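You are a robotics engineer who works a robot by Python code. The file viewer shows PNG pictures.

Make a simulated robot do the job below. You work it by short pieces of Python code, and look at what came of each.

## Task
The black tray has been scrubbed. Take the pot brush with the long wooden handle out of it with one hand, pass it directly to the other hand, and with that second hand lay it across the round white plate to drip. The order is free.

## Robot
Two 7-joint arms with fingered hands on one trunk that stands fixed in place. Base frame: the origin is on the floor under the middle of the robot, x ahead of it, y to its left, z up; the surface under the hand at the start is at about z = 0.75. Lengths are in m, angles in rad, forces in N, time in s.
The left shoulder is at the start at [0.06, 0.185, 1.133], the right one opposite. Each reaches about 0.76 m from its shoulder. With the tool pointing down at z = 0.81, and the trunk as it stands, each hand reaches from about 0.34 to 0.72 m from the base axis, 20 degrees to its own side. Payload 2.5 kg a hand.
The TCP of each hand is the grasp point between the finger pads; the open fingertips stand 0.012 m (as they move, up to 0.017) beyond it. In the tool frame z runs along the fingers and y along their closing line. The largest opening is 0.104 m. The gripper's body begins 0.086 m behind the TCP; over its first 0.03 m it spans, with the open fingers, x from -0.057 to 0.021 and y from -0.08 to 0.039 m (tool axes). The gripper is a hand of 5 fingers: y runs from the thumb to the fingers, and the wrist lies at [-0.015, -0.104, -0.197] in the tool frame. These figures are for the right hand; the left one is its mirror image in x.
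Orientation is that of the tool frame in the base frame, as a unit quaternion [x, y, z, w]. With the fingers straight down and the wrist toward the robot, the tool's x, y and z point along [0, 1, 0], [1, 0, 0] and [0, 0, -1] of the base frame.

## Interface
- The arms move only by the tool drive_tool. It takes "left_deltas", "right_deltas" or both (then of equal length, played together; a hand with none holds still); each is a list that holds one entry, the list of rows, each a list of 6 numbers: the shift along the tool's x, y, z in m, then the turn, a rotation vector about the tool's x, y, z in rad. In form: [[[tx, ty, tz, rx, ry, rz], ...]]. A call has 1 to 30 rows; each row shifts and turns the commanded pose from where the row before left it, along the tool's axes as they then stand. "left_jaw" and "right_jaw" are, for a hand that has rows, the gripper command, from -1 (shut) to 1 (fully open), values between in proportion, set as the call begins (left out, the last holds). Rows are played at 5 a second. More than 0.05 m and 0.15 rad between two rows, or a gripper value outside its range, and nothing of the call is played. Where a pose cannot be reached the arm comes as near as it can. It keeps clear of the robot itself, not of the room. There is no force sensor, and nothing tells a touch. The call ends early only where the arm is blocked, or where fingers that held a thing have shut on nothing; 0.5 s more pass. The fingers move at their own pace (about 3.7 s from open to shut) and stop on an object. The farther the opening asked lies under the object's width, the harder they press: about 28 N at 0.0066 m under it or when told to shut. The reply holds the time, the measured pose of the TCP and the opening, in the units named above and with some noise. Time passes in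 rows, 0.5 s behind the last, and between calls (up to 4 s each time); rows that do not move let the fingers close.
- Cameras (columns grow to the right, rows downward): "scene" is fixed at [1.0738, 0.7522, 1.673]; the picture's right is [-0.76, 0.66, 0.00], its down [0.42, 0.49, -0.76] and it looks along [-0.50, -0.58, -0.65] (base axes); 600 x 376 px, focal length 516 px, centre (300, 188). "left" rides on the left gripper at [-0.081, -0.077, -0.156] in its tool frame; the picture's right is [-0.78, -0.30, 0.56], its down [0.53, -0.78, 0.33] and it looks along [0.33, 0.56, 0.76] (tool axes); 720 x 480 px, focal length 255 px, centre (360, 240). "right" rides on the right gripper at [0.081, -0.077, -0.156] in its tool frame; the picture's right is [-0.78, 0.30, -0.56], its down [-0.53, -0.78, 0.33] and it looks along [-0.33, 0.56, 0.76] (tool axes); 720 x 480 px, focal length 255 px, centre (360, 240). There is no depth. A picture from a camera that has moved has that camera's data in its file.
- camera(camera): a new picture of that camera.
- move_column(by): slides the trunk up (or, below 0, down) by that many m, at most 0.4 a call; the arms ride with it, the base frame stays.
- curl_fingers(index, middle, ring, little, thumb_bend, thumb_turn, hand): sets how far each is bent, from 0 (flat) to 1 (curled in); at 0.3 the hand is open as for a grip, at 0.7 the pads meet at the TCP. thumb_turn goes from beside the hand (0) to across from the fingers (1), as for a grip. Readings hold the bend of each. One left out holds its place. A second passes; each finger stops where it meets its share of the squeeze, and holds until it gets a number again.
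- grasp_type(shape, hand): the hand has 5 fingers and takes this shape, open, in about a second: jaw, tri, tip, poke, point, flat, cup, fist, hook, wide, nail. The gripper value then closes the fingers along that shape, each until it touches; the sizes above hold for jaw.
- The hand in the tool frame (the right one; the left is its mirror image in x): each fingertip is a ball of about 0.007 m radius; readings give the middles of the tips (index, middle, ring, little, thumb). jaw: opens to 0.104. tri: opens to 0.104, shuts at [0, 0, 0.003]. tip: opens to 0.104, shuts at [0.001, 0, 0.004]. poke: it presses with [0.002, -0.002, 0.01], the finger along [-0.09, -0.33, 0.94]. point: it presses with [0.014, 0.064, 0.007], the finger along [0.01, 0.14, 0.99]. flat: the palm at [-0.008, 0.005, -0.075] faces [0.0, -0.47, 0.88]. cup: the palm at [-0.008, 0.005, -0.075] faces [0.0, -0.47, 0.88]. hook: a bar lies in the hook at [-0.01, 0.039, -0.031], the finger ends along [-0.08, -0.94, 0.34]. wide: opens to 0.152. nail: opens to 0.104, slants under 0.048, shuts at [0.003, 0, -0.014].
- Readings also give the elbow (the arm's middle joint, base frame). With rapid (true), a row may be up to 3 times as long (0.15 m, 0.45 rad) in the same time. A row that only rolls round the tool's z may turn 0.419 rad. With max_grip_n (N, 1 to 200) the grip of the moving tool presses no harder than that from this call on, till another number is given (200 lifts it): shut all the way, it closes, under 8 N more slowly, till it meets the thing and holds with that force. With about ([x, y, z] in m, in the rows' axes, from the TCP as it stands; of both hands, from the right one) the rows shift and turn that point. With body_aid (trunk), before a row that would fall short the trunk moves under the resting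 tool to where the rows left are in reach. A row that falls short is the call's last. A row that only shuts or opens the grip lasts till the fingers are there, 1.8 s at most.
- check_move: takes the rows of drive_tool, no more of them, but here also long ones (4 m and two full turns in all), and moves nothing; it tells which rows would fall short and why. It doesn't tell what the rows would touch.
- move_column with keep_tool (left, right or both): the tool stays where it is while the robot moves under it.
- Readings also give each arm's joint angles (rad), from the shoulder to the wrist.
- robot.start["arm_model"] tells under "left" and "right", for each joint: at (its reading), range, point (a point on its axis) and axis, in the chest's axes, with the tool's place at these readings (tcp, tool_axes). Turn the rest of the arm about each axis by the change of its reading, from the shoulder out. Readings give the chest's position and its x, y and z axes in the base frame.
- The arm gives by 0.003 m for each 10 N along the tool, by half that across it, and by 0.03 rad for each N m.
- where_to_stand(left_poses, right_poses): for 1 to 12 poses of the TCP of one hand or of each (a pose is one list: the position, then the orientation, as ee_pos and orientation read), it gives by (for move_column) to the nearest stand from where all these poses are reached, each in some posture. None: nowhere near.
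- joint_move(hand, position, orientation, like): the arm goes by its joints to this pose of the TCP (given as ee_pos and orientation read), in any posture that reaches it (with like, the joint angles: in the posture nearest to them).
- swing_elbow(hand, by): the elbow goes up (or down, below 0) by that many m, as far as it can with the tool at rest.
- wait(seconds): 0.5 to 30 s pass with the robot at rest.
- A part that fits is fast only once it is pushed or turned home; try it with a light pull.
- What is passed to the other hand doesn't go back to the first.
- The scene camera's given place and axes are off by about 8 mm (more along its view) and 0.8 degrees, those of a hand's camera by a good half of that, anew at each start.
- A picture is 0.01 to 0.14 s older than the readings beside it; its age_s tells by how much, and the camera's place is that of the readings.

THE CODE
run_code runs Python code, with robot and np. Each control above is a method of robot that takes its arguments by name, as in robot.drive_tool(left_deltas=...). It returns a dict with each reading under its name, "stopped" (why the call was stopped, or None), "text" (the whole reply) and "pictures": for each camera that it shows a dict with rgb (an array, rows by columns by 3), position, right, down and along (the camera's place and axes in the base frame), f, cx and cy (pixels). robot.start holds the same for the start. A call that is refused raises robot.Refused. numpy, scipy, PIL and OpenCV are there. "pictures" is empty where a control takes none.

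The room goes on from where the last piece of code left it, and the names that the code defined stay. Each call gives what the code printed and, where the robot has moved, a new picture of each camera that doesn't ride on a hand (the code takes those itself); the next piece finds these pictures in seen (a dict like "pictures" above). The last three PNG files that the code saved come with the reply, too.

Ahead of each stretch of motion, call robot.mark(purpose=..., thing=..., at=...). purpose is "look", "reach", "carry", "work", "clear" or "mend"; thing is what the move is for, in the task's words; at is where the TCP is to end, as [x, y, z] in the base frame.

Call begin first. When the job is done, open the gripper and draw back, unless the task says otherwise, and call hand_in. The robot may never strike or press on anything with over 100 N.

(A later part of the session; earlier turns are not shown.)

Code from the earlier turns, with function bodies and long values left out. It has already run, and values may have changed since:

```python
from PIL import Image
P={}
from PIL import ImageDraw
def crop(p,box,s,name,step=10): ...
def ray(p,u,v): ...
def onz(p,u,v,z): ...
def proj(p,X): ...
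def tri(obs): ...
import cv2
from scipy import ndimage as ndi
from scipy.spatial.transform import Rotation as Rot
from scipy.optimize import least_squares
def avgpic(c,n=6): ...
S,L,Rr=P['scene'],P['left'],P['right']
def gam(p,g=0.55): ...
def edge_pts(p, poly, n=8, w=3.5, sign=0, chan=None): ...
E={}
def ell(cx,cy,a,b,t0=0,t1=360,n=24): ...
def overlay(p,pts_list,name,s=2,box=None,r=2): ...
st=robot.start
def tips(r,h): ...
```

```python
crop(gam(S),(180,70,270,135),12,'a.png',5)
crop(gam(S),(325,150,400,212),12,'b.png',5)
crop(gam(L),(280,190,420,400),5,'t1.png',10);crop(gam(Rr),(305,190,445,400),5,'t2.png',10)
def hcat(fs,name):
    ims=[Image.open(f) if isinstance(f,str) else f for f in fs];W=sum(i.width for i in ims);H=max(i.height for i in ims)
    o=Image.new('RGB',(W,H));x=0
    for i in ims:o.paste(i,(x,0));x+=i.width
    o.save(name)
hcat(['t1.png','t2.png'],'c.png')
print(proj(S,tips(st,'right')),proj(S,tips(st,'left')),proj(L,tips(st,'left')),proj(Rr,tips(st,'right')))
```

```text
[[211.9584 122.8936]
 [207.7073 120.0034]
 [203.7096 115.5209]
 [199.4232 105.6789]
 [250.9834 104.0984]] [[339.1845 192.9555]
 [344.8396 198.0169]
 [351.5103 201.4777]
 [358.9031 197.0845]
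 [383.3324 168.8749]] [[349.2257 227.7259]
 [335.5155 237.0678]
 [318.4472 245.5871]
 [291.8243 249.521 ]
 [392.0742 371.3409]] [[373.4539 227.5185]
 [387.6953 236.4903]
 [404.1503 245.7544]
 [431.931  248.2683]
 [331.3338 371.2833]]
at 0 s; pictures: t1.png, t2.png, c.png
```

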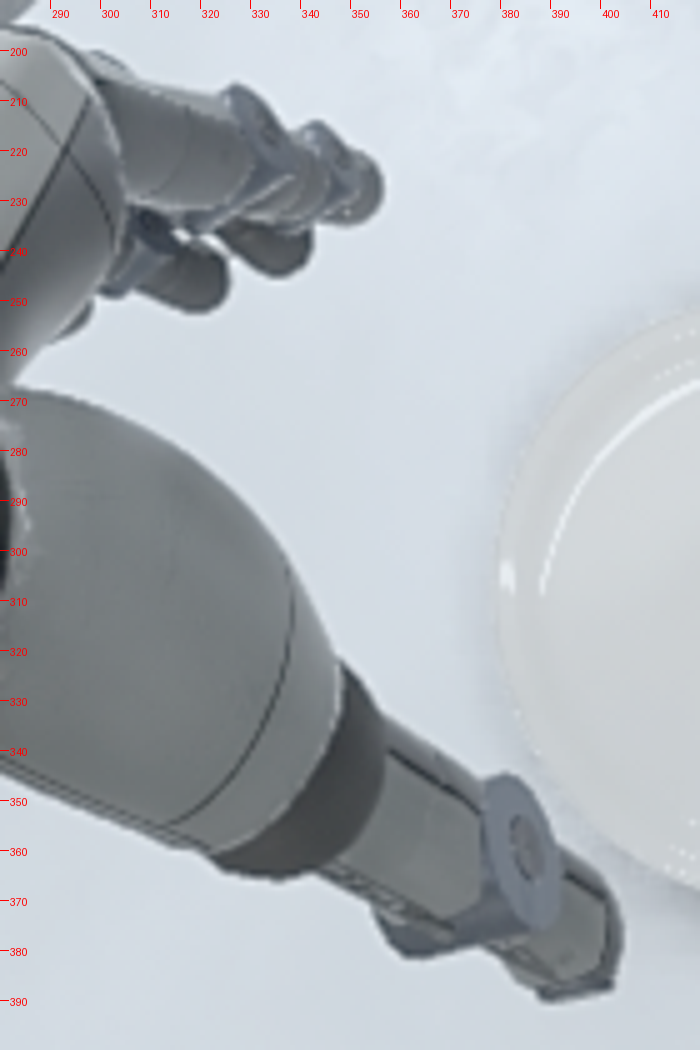

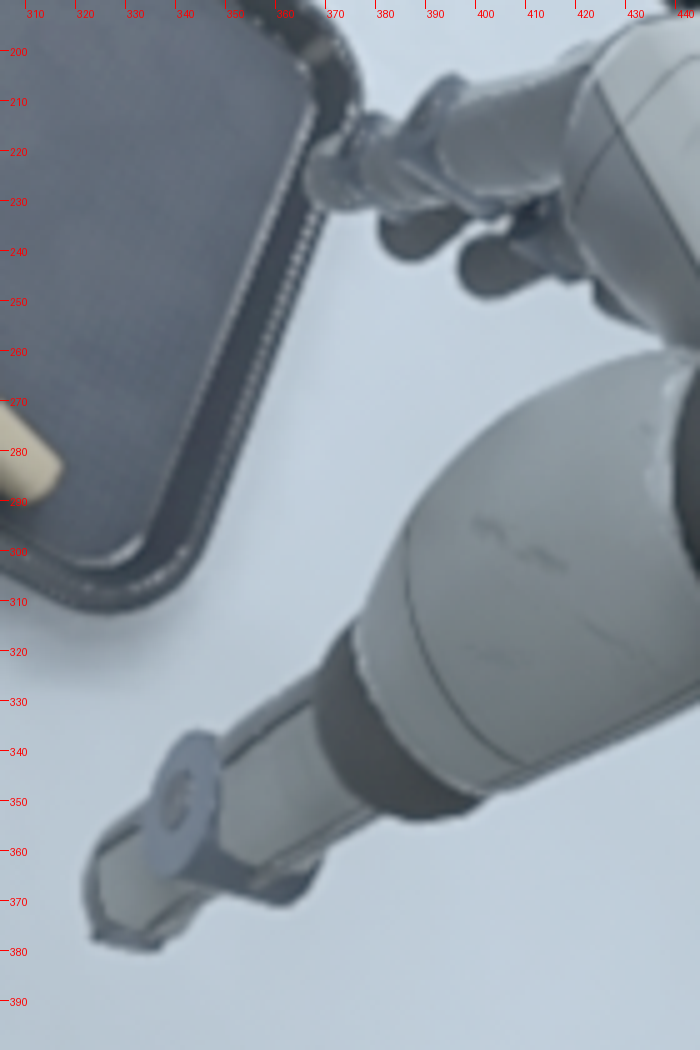

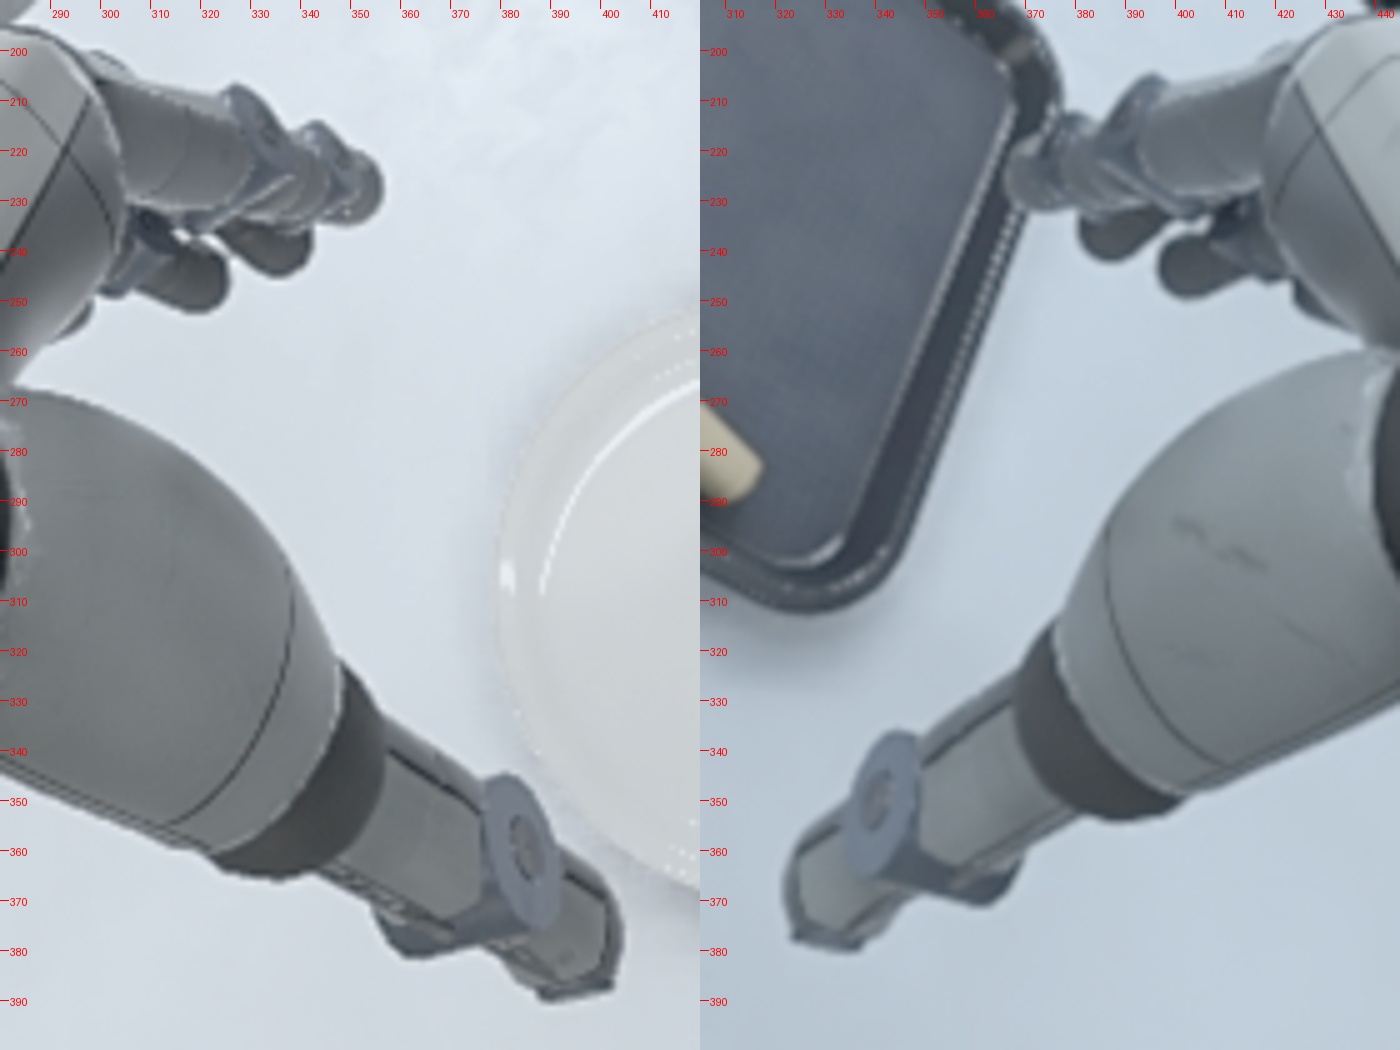

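View /workdir/runs/start0/a.png

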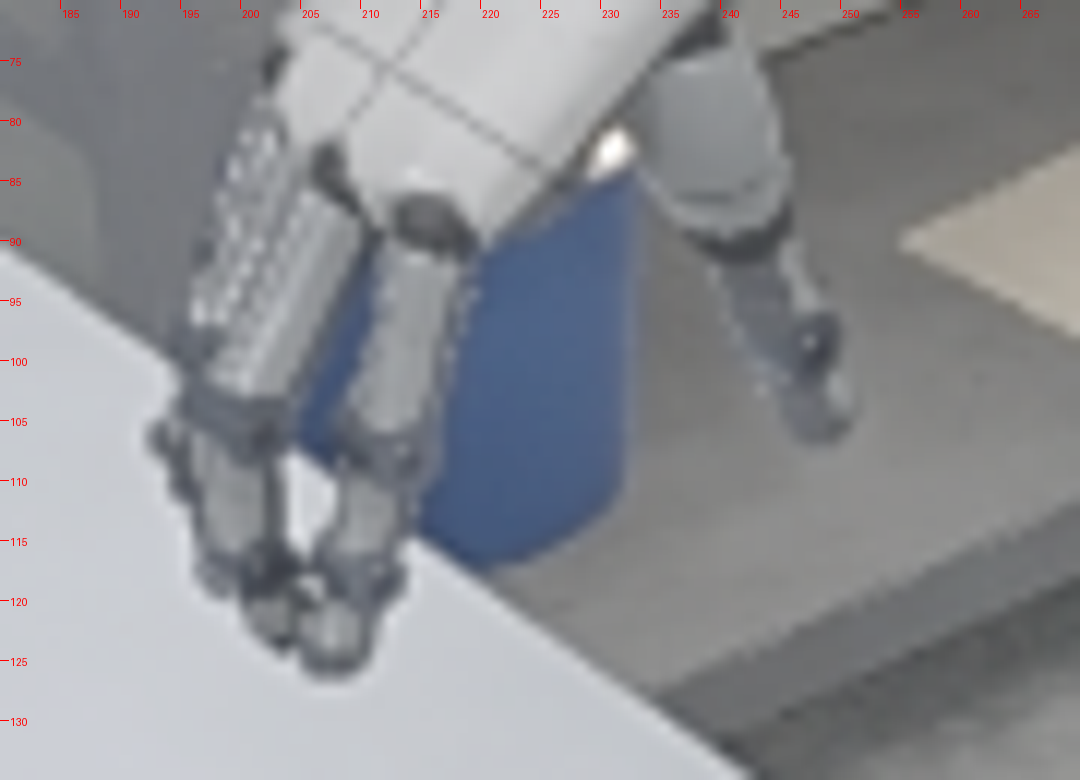

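View /workdir/runs/start0/b.png

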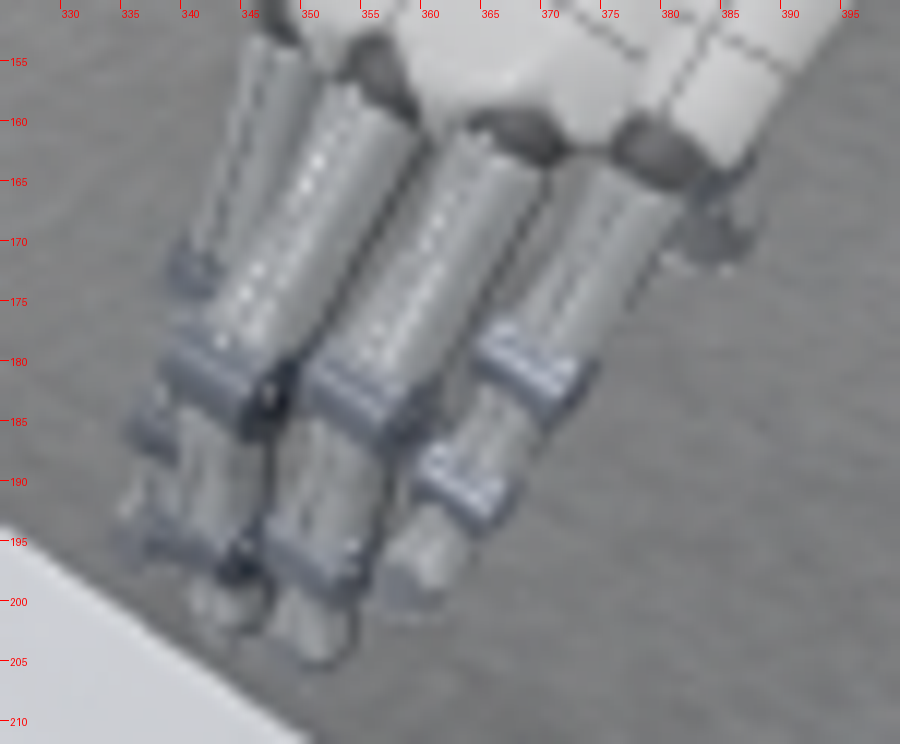

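```python
def cal(p,x):
    # x: 3 shift (camera axes), 3 rotation (camera axes)
    M=np.stack([p['right'],p['down'],p['along']],1)
    U,_,Vt=np.linalg.svd(M);M=U@Vt
    M2=M@Rot.from_rotvec(x[3:6]).as_matrix()
    q=dict(p);q['position']=p['position']+M@x[:3];q['right'],q['down'],q['along']=M2.T
    return q
def onz_many(p,pts,z):
    pts=np.asarray(pts);d=p['along']+np.outer((pts[:,0]-p['cx'])/p['f'],p['right'])+np.outer((pts[:,1]-p['cy'])/p['f'],p['down'])
    t=(z-p['position'][2])/d[:,2];return p['position']+d*t[:,None],t/p['f']
nomR=np.array([[0.0057,0.0582,0.0034],[-0.0108,0.0588,0.0037],[-0.028,0.059,0],[-0.043,0.057,-0.0195],[0,-0.0587,0.002]])
def tipsn(r,h): return np.array(r[h+'_ee_pos'])+Rot.from_quat(r[h+'_orientation']).apply(nomR*([1,1,1] if h=='right' else [-1,1,1]))
TR,TL=tipsn(st,'right'),tipsn(st,'left')
known=[('scene',TR[0],207.8,123,.8),('scene',TR[1],203.5,120.5,.8),('scene',TR[4],248,103.7,.8),('scene',TL[1],344.3,199,.8),('scene',TL[2],351.2,202,.8),('scene',TL[3],359.3,197.5,.8),('scene',TL[4],384,168.5,.8),
('left',TL[0],349.3,227.5,1.5),('left',TL[1],335.3,238,1.5),('left',TL[2],319,245.5,1.5),('left',TL[4],393,375,3),
('right',TR[0],373,225,1.5),('right',TR[1],387.3,235,1.5),('right',TR[2],403,243,1.5),('right',TR[4],333,366,3)]
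feat={'collar':([('scene',218,223),('left',629,129.5),('right',263,237.7)],1.2),
'nose':([('left',548,149),('right',219,183.5)],.8),
'mark':([('scene',120,368.5),('left',414.7,108.2),('right',267,72.7)],.4)}
def unpack(x):
    C={c:cal(P[c],x[6*i:6*i+6]) for i,c in enumerate(['scene','left','right'])}
    return C,x[18:]
def res(x):
    C,g=unpack(x); zt,xn,xf,ta,tx,ty,tw,tl,th,tz,px,py,pr,pz=g[:14]
    r=[x[0:3]/[.006,.006,.012],x[3:6]/.01,x[6:9]/[.003,.003,.005],x[9:12]/.006,x[12:15]/[.003,.003,.005],x[15:18]/.006,[(zt-.75)/.004]]
    for c in C:
        X,s=onz_many(C[c],E[c,'near'],zt); r.append((X[:,0]+ta*X[:,1]-xn)/s/1.5)
        X,s=onz_many(C[c],E[c,'far'],zt); r.append((X[:,0]+ta*X[:,1]-xf)/s/2.)
        X,s=onz_many(C[c],E[c,'tray'],tz); q=(X[:,:2]-[tx,ty])@np.array([[np.cos(th),-np.sin(th)],[np.sin(th),np.cos(th)]])
        r.append(np.maximum(abs(q[:,0])-tw,abs(q[:,1])-tl)/s/1.)
        X,s=onz_many(C[c],E[c,'plate'],pz); r.append((np.hypot(X[:,0]-px,X[:,1]-py)-pr)/s/1.2)
    for c,X,u,v,s in known: r.append((proj(C[c],X)-[u,v])/s)
    for k,(ob,s) in feat.items():
        X,_=tri([(C[c],u,v) for c,u,v in ob])
        for c,u,v in ob: r.append((proj(C[c],X)-[u,v])/s)
        if k=='mark': r.append([(X[2]-zt)/.002])
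    return np.concatenate(r)
x0=np.r_[np.zeros(18),.75,.3,1.08,0,.71,-.05,.15,.19,0,.77,.527,.29,.1,.77]
so=least_squares(res,x0,loss='soft_l1',x_scale=.01)
print(so.cost,len(so.fun));print(so.x[:18].reshape(3,6));print(so.x[18:]);print(np.sqrt(np.diag(np.linalg.inv(so.jac.T@so.jac))))
C,g=unpack(so.x);CAL={c:so.x[6*i:6*i+6] for i,c in enumerate(['scene','left','right'])}
Sc,Lc,Rc=C['scene'],C['left'],C['right']
print('collar',tri([(Sc,218,223),(Lc,629,129.5),(Rc,263,237.7)]))
print('end',tri([(Sc,202.3,198),(Rc,313,286.5)]))
print('nose',tri([(Sc,231,238.5),(Lc,548,149),(Rc,219,183.5)]))
print('headc',tri([(Sc,228,235.5),(Lc,570,147),(Rc,231,202.5)]))
print('mark',tri([(Sc,120,368.5),(Lc,414.5,108.2),(Rc,267,72.7)]))
for c,X,u,v,s in known: print(c,proj(C[c],X)-[u,v])
```

```text
22.83035048541766 300
[[-0.0018  0.0028  0.0243  0.0044  0.0046  0.0052]
 [ 0.001  -0.0019  0.0009 -0.0055 -0.0061  0.001 ]
 [ 0.0002  0.0017 -0.0051 -0.0012 -0.0021 -0.0023]]
[ 0.7485  0.3205  1.0699 -0.0008  0.7042 -0.0566  0.1519  0.2042 -0.01
  0.7682  0.525   0.2867  0.0997  0.7689]
[0.0032 0.003  0.0043 0.003  0.0029 0.0024 0.0011 0.0011 0.0013 0.0034
 0.0035 0.0022 0.0011 0.001  0.0013 0.0032 0.0031 0.0026 0.0021 0.0016
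 0.0028 0.0031 0.0014 0.0012 0.0007 0.0008 0.0041 0.0016 0.0013 0.0011
 0.0005 0.0016]
collar (array([ 0.6129, -0.0789,  0.7726]), [array([0.5, 0.3]), array([-0.1, -0.8]), array([0.3, 0.3])])
end (array([ 0.5866, -0.1926,  0.7646]), [array([0.1, 0. ]), array([ 0.2, -0. ])])
nose (array([0.6362, 0.0143, 0.806 ]), [array([0.8, 0.3]), array([ 0.2, -0.5]), array([ 0.9, -0.1])])
headc (array([ 0.6282, -0.0116,  0.7905]), [array([0.7, 0.3]), array([ 0.3, -0.6]), array([ 0.7, -0.1])])
mark (array([0.9715, 0.1075, 0.7493]), [array([0.1, 0.1]), array([0.1, 0.1]), array([ 0.2, -0.2])])
scene [ 0.3071 -0.0298]
scene [ 0.37   -0.2972]
scene [-0.0771 -0.0047]
scene [ 0.28   -0.1503]
scene [0.2663 0.137 ]
scene [-0.1279  0.0929]
scene [-0.2941  0.3846]
left [0.4464 0.3616]
left [ 0.4785 -0.3883]
left [0.1245 0.7582]
left [-0.196  -1.4321]
right [0.7932 0.0363]
right [ 0.0828 -0.3142]
right [0.6534 0.217 ]
right [-0.2378 -1.5154]
at 0 s; pictures: none, as the robot has not moved
```

```python
def topview(p,z,xr,yr,name,s=4000,marks=[],step=0.01,g=0.6):
    xs=np.arange(xr[1],xr[0],-1/s);ys=np.arange(yr[1],yr[0],-1/s)
    X,Y=np.meshgrid(xs,ys,indexing='ij');uv=proj(p,np.stack([X,Y,np.full_like(X,z)],-1))
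    im=cv2.remap(gam(p,g)['rgb'],(uv[...,0]-.5).astype(np.float32),(uv[...,1]-.5).astype(np.float32),cv2.INTER_CUBIC)
    im=Image.fromarray(im);d=ImageDraw.Draw(im)
    for x in np.arange(np.ceil(xr[0]/step)*step,xr[1],step):
        v=(xr[1]-x)*s;d.line([(0,v),(10,v)],fill='red');d.text((12,v-5),'%.2f'%x,fill='red')
    for y in np.arange(np.ceil(yr[0]/step)*step,yr[1],step):
        u=(yr[1]-y)*s;d.line([(u,0),(u,10)],fill='red');d.text((u-12,12),'%.2f'%y,fill='red')
    for m in marks:
        u=(yr[1]-m[1])*s;v=(xr[1]-m[0])*s;d.ellipse([u-2,v-2,u+2,v+2],fill='red')
    im.save(name)
topview(Rc,0.753,(0.53,0.69),(-0.27,0.04),'a.png')
topview(Rc,0.768,(0.53,0.69),(-0.27,0.04),'b.png')
H={'scene':[edge_pts(S,[(200,202),(213,222.5)],w=2),edge_pts(S,[(207.5,198.5),(220.5,219)],w=2)],
'left':[edge_pts(L,[(632,120.5),(716,87)],w=3,chan=[1,0,-.7]),edge_pts(L,[(636,134.5),(716,105)],w=3,chan=[1,0,-.7])],
'right':[edge_pts(Rr,[(270,236.5),(313,278)],w=3,chan=[1,0,-.7]),edge_pts(Rr,[(261,244.5),(304,287)],w=3,chan=[1,0,-.7])]}
def hres(x):
    a=np.array([x[0],-0.1926,x[1]]);b=np.array([x[2],-0.0789,x[3]]);u=(b-a)/np.linalg.norm(b-a);r=[]
    for c in H:
        for e in H[c]:
            for uv in e:
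                o,d=ray(C[c],*uv);n=np.cross(u,d);n/=np.linalg.norm(n);r.append(abs((a-o)@n)-x[4])
    return np.array(r)
sh=least_squares(hres,[.5866,.7646,.6129,.7726,.01]);print(sh.x,sh.fun*1000)
topview(Sc,0.757,(0.41,0.65),(0.16,0.42),'c.png',g=2)
```

```text
[0.5868 0.7625 0.6131 0.7708 0.0102] [-0.4194  0.058   0.0249 -0.2582 -0.2888 -0.319  -0.3488 -0.3782 -0.0782
  0.0737 -0.282  -0.3818 -0.2308 -0.3297 -0.181  -0.0342 -0.1407 -0.0973
 -0.0551 -0.1457 -0.1039 -0.0631 -0.0232 -0.11   -0.0897  0.0073  0.2362
  0.3272  0.285   0.5029  0.3315  0.5441  0.0929  0.2099  0.3287  0.2847
  0.4058  0.3617  0.4852  0.441  -0.2607 -0.4028 -0.0685  0.1101 -0.0323
  0.1492  0.0049 -0.1417]
at 0 s; pictures: a.png, b.png, c.png
```

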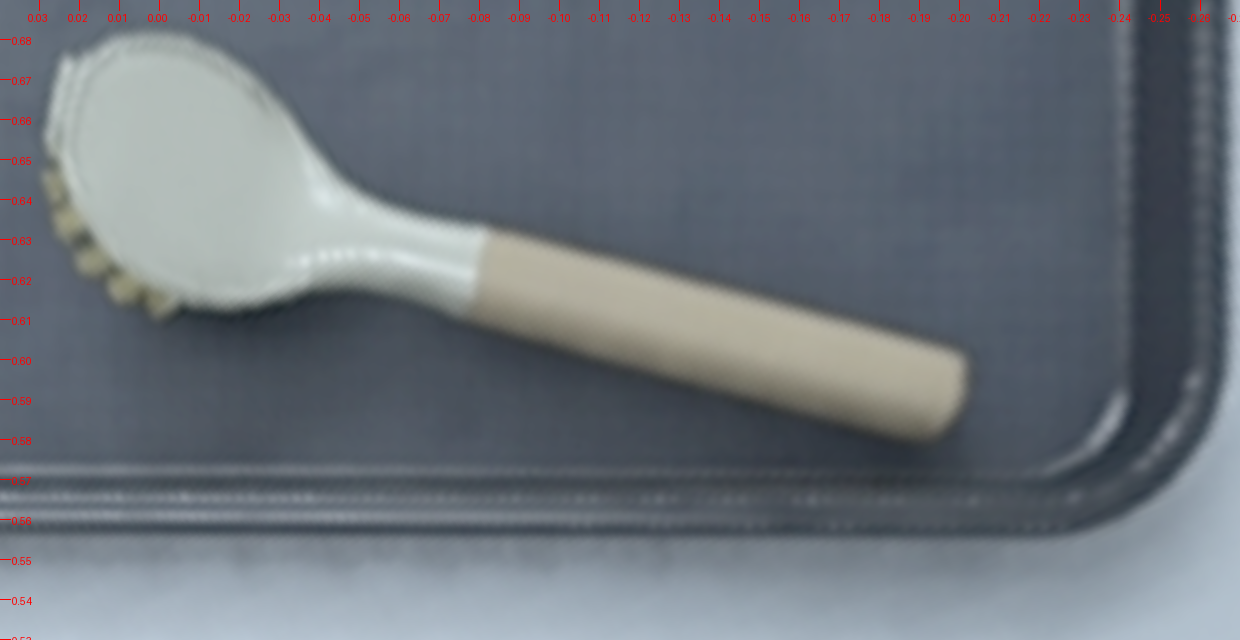

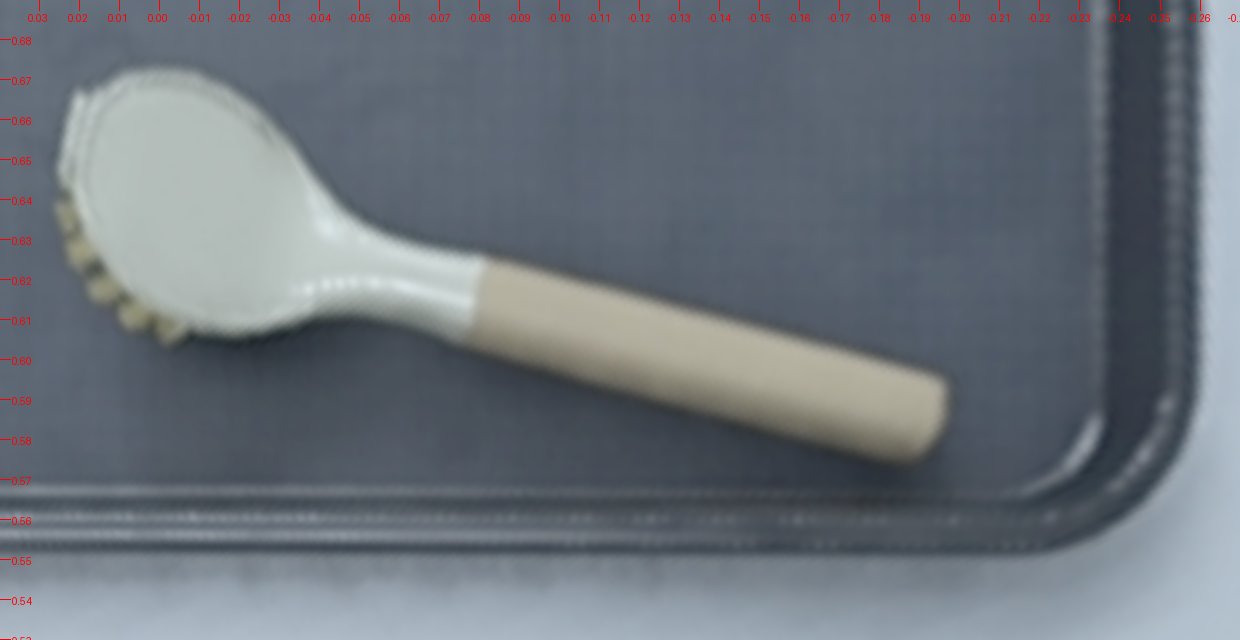

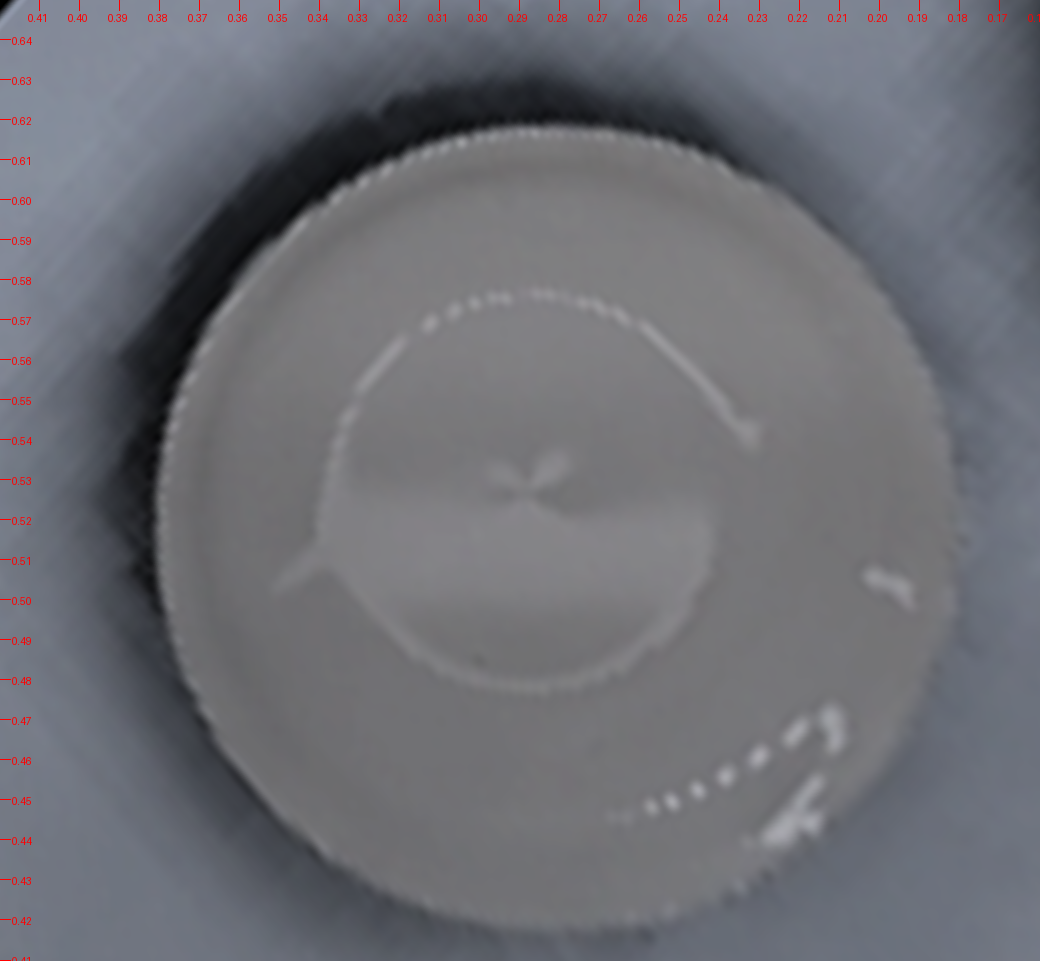

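```python
def pose(r,h): return np.array(r[h+'_ee_pos']),Rot.from_quat(r[h+'_orientation'])
# rough capsule model of the right hand in its tool frame
caps=[('wrist',[-.015,-.104,-.197],[-.015,-.104,-.197],.048),
('cuff',[-.015,-.09,-.178],[-.015,-.055,-.132],.036),
('palm1',[.002,-.04,-.11],[.006,.018,-.07],.018),('palm2',[-.035,-.04,-.11],[-.042,.015,-.07],.016),
('thumb0',[0,-.03,-.09],[0,-.035,-.05],.018),('thumb1',[0,-.04,-.05],[0,-.03,.004],.01),
('idx1',[.012,.02,-.065],[.01,.045,-.03],.01),('idx2',[.01,.045,-.03],[.006,.028,.006],.009),
('cam',[.085,-.083,-.164],[.085,-.083,-.164],.022),('brk',[.085,-.083,-.164],[.015,-.07,-.15],.009)]
def hand_caps(h,p,R):
    m=np.array([1,1,1] if h=='right' else [-1,1,1])
    return [(n,p+R.apply(np.array(a)*m),p+R.apply(np.array(b)*m),r) for n,a,b,r in caps]
box=(180,0,480,215);s=5
im=overlay(gam(S,.7),[],None,s,box);d=ImageDraw.Draw(im)
for h in ['left','right']:
    for n,a,b,r in hand_caps(h,*pose(st,h)):
        for X in (a,b):
            u,v=(proj(Sc,X)-box[:2])*s;rr=r*Sc['f']/((X-Sc['position'])@Sc['along'])*s
            d.ellipse([u-rr,v-rr,u+rr,v+rr],outline='red')
im.save('a.png')
```

```text
at 0 s; pictures: a.png
```

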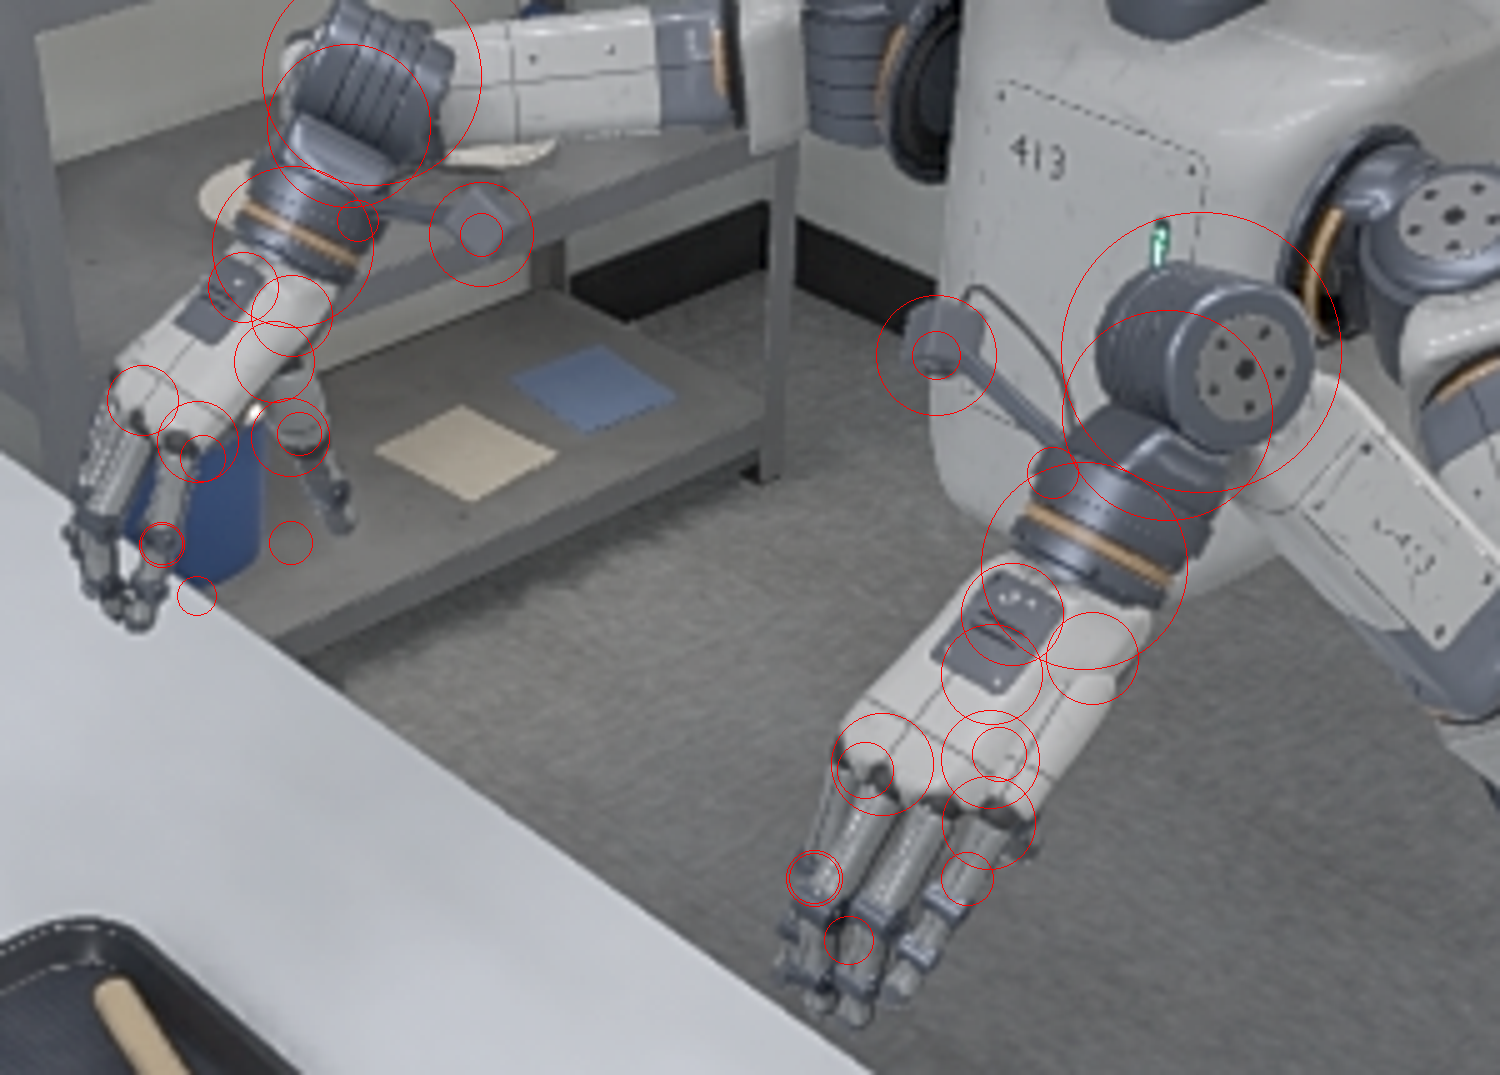

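```python
caps[8]=('cam',[.085,-.084,-.168],[.085,-.084,-.168],.022)
def segd(a,b,c,d):
    t=np.linspace(0,1,12)[:,None];A=a+(b-a)*t;B=c+(d-c)*t
    return np.min(np.linalg.norm(A[:,None]-B[None],axis=2))
def clear(pl,Rl,pr,Rr_):
    return sorted((round(segd(a,b,c,d)-r-q,4),n,m) for n,a,b,r in hand_caps('left',pl,Rl) for m,c,d,q in hand_caps('right',pr,Rr_))
def Rx(d):return Rot.from_euler('x',d,degrees=True)
def Ry(d):return Rot.from_euler('y',d,degrees=True)
def Rz(d):return Rot.from_euler('z',d,degrees=True)
for sep in (.052,.06):
  for tr,tl in [(7,10),(7,15),(10,20)]:
    for stg in (20,25,30):
        print(sep,tr,tl,stg,[(float(a),b,c) for a,b,c in clear(np.array([sep,0,0]),Rx(-stg)*Ry(-tl),np.zeros(3),Ry(tr))[:3]])
def frame(bx):
    bx=bx/np.linalg.norm(bx);bz=np.array([0,0,-1.]);bz=bz-bx*(bz@bx);bz/=np.linalg.norm(bz)
    return Rot.from_matrix(np.stack([bx,np.cross(bz,bx),bz],1))
b_end=np.array([.5866,-.1935,.7628]);b_col=np.array([.6131,-.0789,.7712])
B0=frame(b_col-b_end)
def rows_between(poses):
    out=[]
    for (p,R),(q,Q) in zip(poses[:-1],poses[1:]):
        out.append([float(v) for v in np.r_[R.inv().apply(q-p),(R.inv()*Q).as_rotvec()]])
    return out
sR=0.05;GR=Rx(5)*Ry(7)
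gp=b_end+B0.apply([sR,0,0]);gR=B0*GR
print(gp,gR.as_matrix())
BH=frame(np.array([0,1,0.0]))*Rx(-8);eH=np.array([.53,-.04,.90])
sL=.105;GL=Rx(-20)*Ry(-15)
pr_=[pose(st,'right'),(gp+[0,0,.07],gR),(gp,gR),(gp+[0,0,.08],gR),(eH+BH.apply([sR,0,0]),BH*GR),(eH+BH.apply([sR,0,0]),BH*GR)]
l0=pose(st,'left');lh=(eH+BH.apply([sL,0,0]),BH*GL)
pl_=[l0,l0,l0,l0,(lh[0]+lh[1].apply([0,0,-.08]),lh[1]),lh]
print(robot.check_move(right_deltas=[rows_between(pr_)],left_deltas=[rows_between(pl_)])['text'])
print(robot.where_to_stand(right_poses=[list(map(float,np.r_[p,R.as_quat()])) for p,R in pr_[1:]])['text'])
```

```text
0.052 7 10 20 [(0.004, 'cam', 'wrist'), (0.0119, 'cam', 'cuff'), (0.0181, 'brk', 'wrist')]
0.052 7 10 25 [(0.0194, 'cam', 'wrist'), (0.0209, 'idx2', 'idx2'), (0.0226, 'idx1', 'idx1')]
0.052 7 10 30 [(0.0213, 'idx2', 'idx2'), (0.0231, 'idx1', 'idx1'), (0.024, 'idx2', 'idx1')]
0.052 7 15 20 [(0.0112, 'cam', 'wrist'), (0.0202, 'cam', 'cuff'), (0.0204, 'idx2', 'idx2')]
0.052 7 15 25 [(0.0206, 'idx2', 'idx2'), (0.0253, 'idx1', 'idx1'), (0.0254, 'cam', 'wrist')]
0.052 7 15 30 [(0.021, 'idx2', 'idx2'), (0.0258, 'idx1', 'idx1'), (0.026, 'idx2', 'idx1')]
0.052 10 20 20 [(0.0202, 'idx2', 'idx2'), (0.0279, 'idx2', 'idx1'), (0.0281, 'cam', 'cam')]
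0.052 10 20 25 [(0.0206, 'idx2', 'idx2'), (0.0282, 'idx2', 'idx1'), (0.0305, 'idx1', 'idx1')]
0.052 10 20 30 [(0.021, 'idx2', 'idx2'), (0.0284, 'idx2', 'idx1'), (0.0311, 'idx1', 'idx1')]
0.06 7 10 20 [(0.0083, 'cam', 'wrist'), (0.0161, 'cam', 'cuff'), (0.0219, 'cuff', 'cam')]
0.06 7 10 25 [(0.023, 'cam', 'wrist'), (0.0288, 'idx2', 'idx2'), (0.0305, 'idx1', 'idx1')]
0.06 7 10 30 [(0.0291, 'idx2', 'idx2'), (0.031, 'idx1', 'idx1'), (0.0318, 'idx2', 'idx1')]
0.06 7 15 20 [(0.0166, 'cam', 'wrist'), (0.0256, 'cam', 'cuff'), (0.0283, 'idx2', 'idx2')]
0.06 7 15 25 [(0.0285, 'idx2', 'idx2'), (0.03, 'cam', 'wrist'), (0.0331, 'idx2', 'idx1')]
0.06 7 15 30 [(0.0288, 'idx2', 'idx2'), (0.0335, 'idx2', 'idx1'), (0.0337, 'idx1', 'idx1')]
0.06 10 20 20 [(0.0257, 'cam', 'cam'), (0.0281, 'idx2', 'idx2'), (0.0348, 'cam', 'wrist')]
0.06 10 20 25 [(0.0285, 'idx2', 'idx2'), (0.0355, 'idx2', 'idx1'), (0.0384, 'idx1', 'idx1')]
0.06 10 20 30 [(0.0288, 'idx2', 'idx2'), (0.0356, 'idx2', 'idx1'), (0.039, 'idx1', 'idx1')]
[ 0.5978 -0.1449  0.7664] [[ 0.2314  0.972  -0.041 ]
 [ 0.9538 -0.2184  0.2065]
 [ 0.1918 -0.0869 -0.9776]]
every row is in reach
left fingertips at the last pose, as now bent (base frame): [[0.581, 0.059, 0.927], [0.585, 0.075, 0.922], [0.586, 0.093, 0.922], [0.576, 0.112, 0.934], [0.478, 0.065, 0.871]]
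right fingertips at the last pose, as now bent (base frame): [[0.588, 0.016, 0.9], [0.589, 0.0, 0.897], [0.589, -0.018, 0.899], [0.586, -0.035, 0.916], [0.471, 0.01, 0.894]]
by: -0.1
at 0 s; pictures: scene
```

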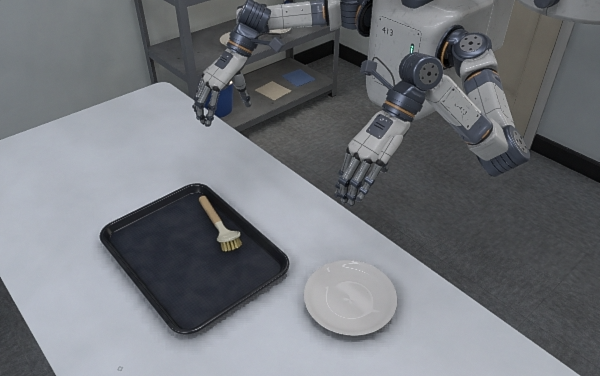

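```python
from scipy.spatial.transform import Slerp
def ease(n): 
    t=np.arange(n+1)/n; return t*t*(3-2*t)
def bez(pts,t):
    pts=[np.asarray(p,float) for p in pts]
    while len(pts)>1: pts=[a+(b-a)*t for a,b in zip(pts[:-1],pts[1:])]
    return pts[0]
def path(a,b,n,via=[],rot=(0,1)):
    ts=np.linspace(0,1,300);X=np.array([bez([a[0]]+via+[b[0]],t) for t in ts])
    l=np.r_[0,np.cumsum(np.linalg.norm(np.diff(X,axis=0),axis=1)+1e-9)];l/=l[-1]
    sl=Slerp([0,1],Rot.concatenate([a[1],b[1]]))
    return [(np.array([np.interp(s,l,X[:,k]) for k in range(3)]),sl(float(np.clip((s-rot[0])/(rot[1]-rot[0]),0,1)))) for s in ease(n)]
def jaw(w): return float(-1+2*w/.104)
R0=Rot.from_matrix([[0,1,0],[1,0,0],[0,0,-1]])
cmd={'left':(np.array([.4828,.2546,1.042]),R0),'right':(np.array([.5099,-.1482,1.016]),R0)}
def go(paths,check=False,**kw):
    global last
    a={h+'_deltas':[rows_between(p)] for h,p in paths.items()}
    if check:
        r=robot.check_move(**a);print(r['text']);return r
    last=robot.drive_tool(**a,**kw);print(last['text'])
    for h,p in paths.items():
        cmd[h]=p[-1] if not last['stopped'] else pose(last,h)
        q,Q=pose(last,h);print(h,'err',q-p[-1][0],(p[-1][1].inv()*Q).as_rotvec())
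    return last
pre=(gp+[.001,0,.05],gR)
robot.mark(purpose='reach',thing='pot brush',at=gp.tolist())
go({'right':path(cmd['right'],pre,13,via=[pre[0]+[0,0,.09]],rot=(0,.9))},right_jaw=jaw(.035))
def snap(c):
    p=robot.camera(camera=c)['pictures'][c];return cal(p,CAL[c])
def brush_pts(e,B): return np.array([e+B.apply([s,0,0]) for s in (0,.05,.118)])
Q1={c:snap(c) for c in ['scene','left','right']};r1=last
for c,nm in zip(Q1,'abc'):
    overlay(Q1[c],[proj(Q1[c],brush_pts(b_end,B0)),proj(Q1[c],tips(last,'right'))],nm+'.png')
```

```text
time: 3.0
left_ee_pos: [0.4829, 0.2544, 1.0419]
left_orientation: [0.707, 0.707, 0.0, 0.001]
left_width: 0.1035
left_shape: jaw
left_bend: [0.3, 0.3, 0.3, 0.3, 0.3, 0.97]
left_fingertips: [[-0.0056, 0.0573, 0.0028], [0.0108, 0.0586, 0.0037], [0.0284, 0.0592, 0.0], [0.043, 0.057, -0.0192], [0.0002, -0.0585, 0.0017]]
left_joint angles: [1.065, 0.864, -0.442, 1.873, 0.974, -1.819, 0.532]
left_elbow: [0.2302, 0.387, 1.0604]
right_ee_pos: [0.5993, -0.1442, 0.8176]
right_orientation: [0.778, 0.619, 0.049, -0.092]
right_width: 0.0353
right_shape: jaw
right_bend: [0.57, 0.57, 0.56, 0.56, 0.57, 1.0]
right_fingertips: [[0.0061, 0.0252, 0.0044], [-0.0108, 0.0248, 0.0036], [-0.0274, 0.025, 0.0003], [-0.0427, 0.0272, -0.0117], [0.0004, -0.0262, 0.0033]]
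right_joint angles: [1.089, 0.543, -1.171, 1.227, -2.335, 1.059, -2.157]
right_elbow: [0.2793, -0.3102, 1.029]
right joints allow a turn about the tool's z of: [1.047, -0.524]
trunk travel left (down, up): [-0.528, 0.412]
chest position: [0.0004, 0.0002, 1.1322]
chest axes: [[1.0, 0.0, 0.0], [0.0, 1.0, 0.0], [0.0, 0.0, 1.0]]
right err [0.0005 0.0007 0.0012] [-0.0039 -0.0018 -0.0031]
at 3 s; pictures: scene, a.png, b.png, c.png
```

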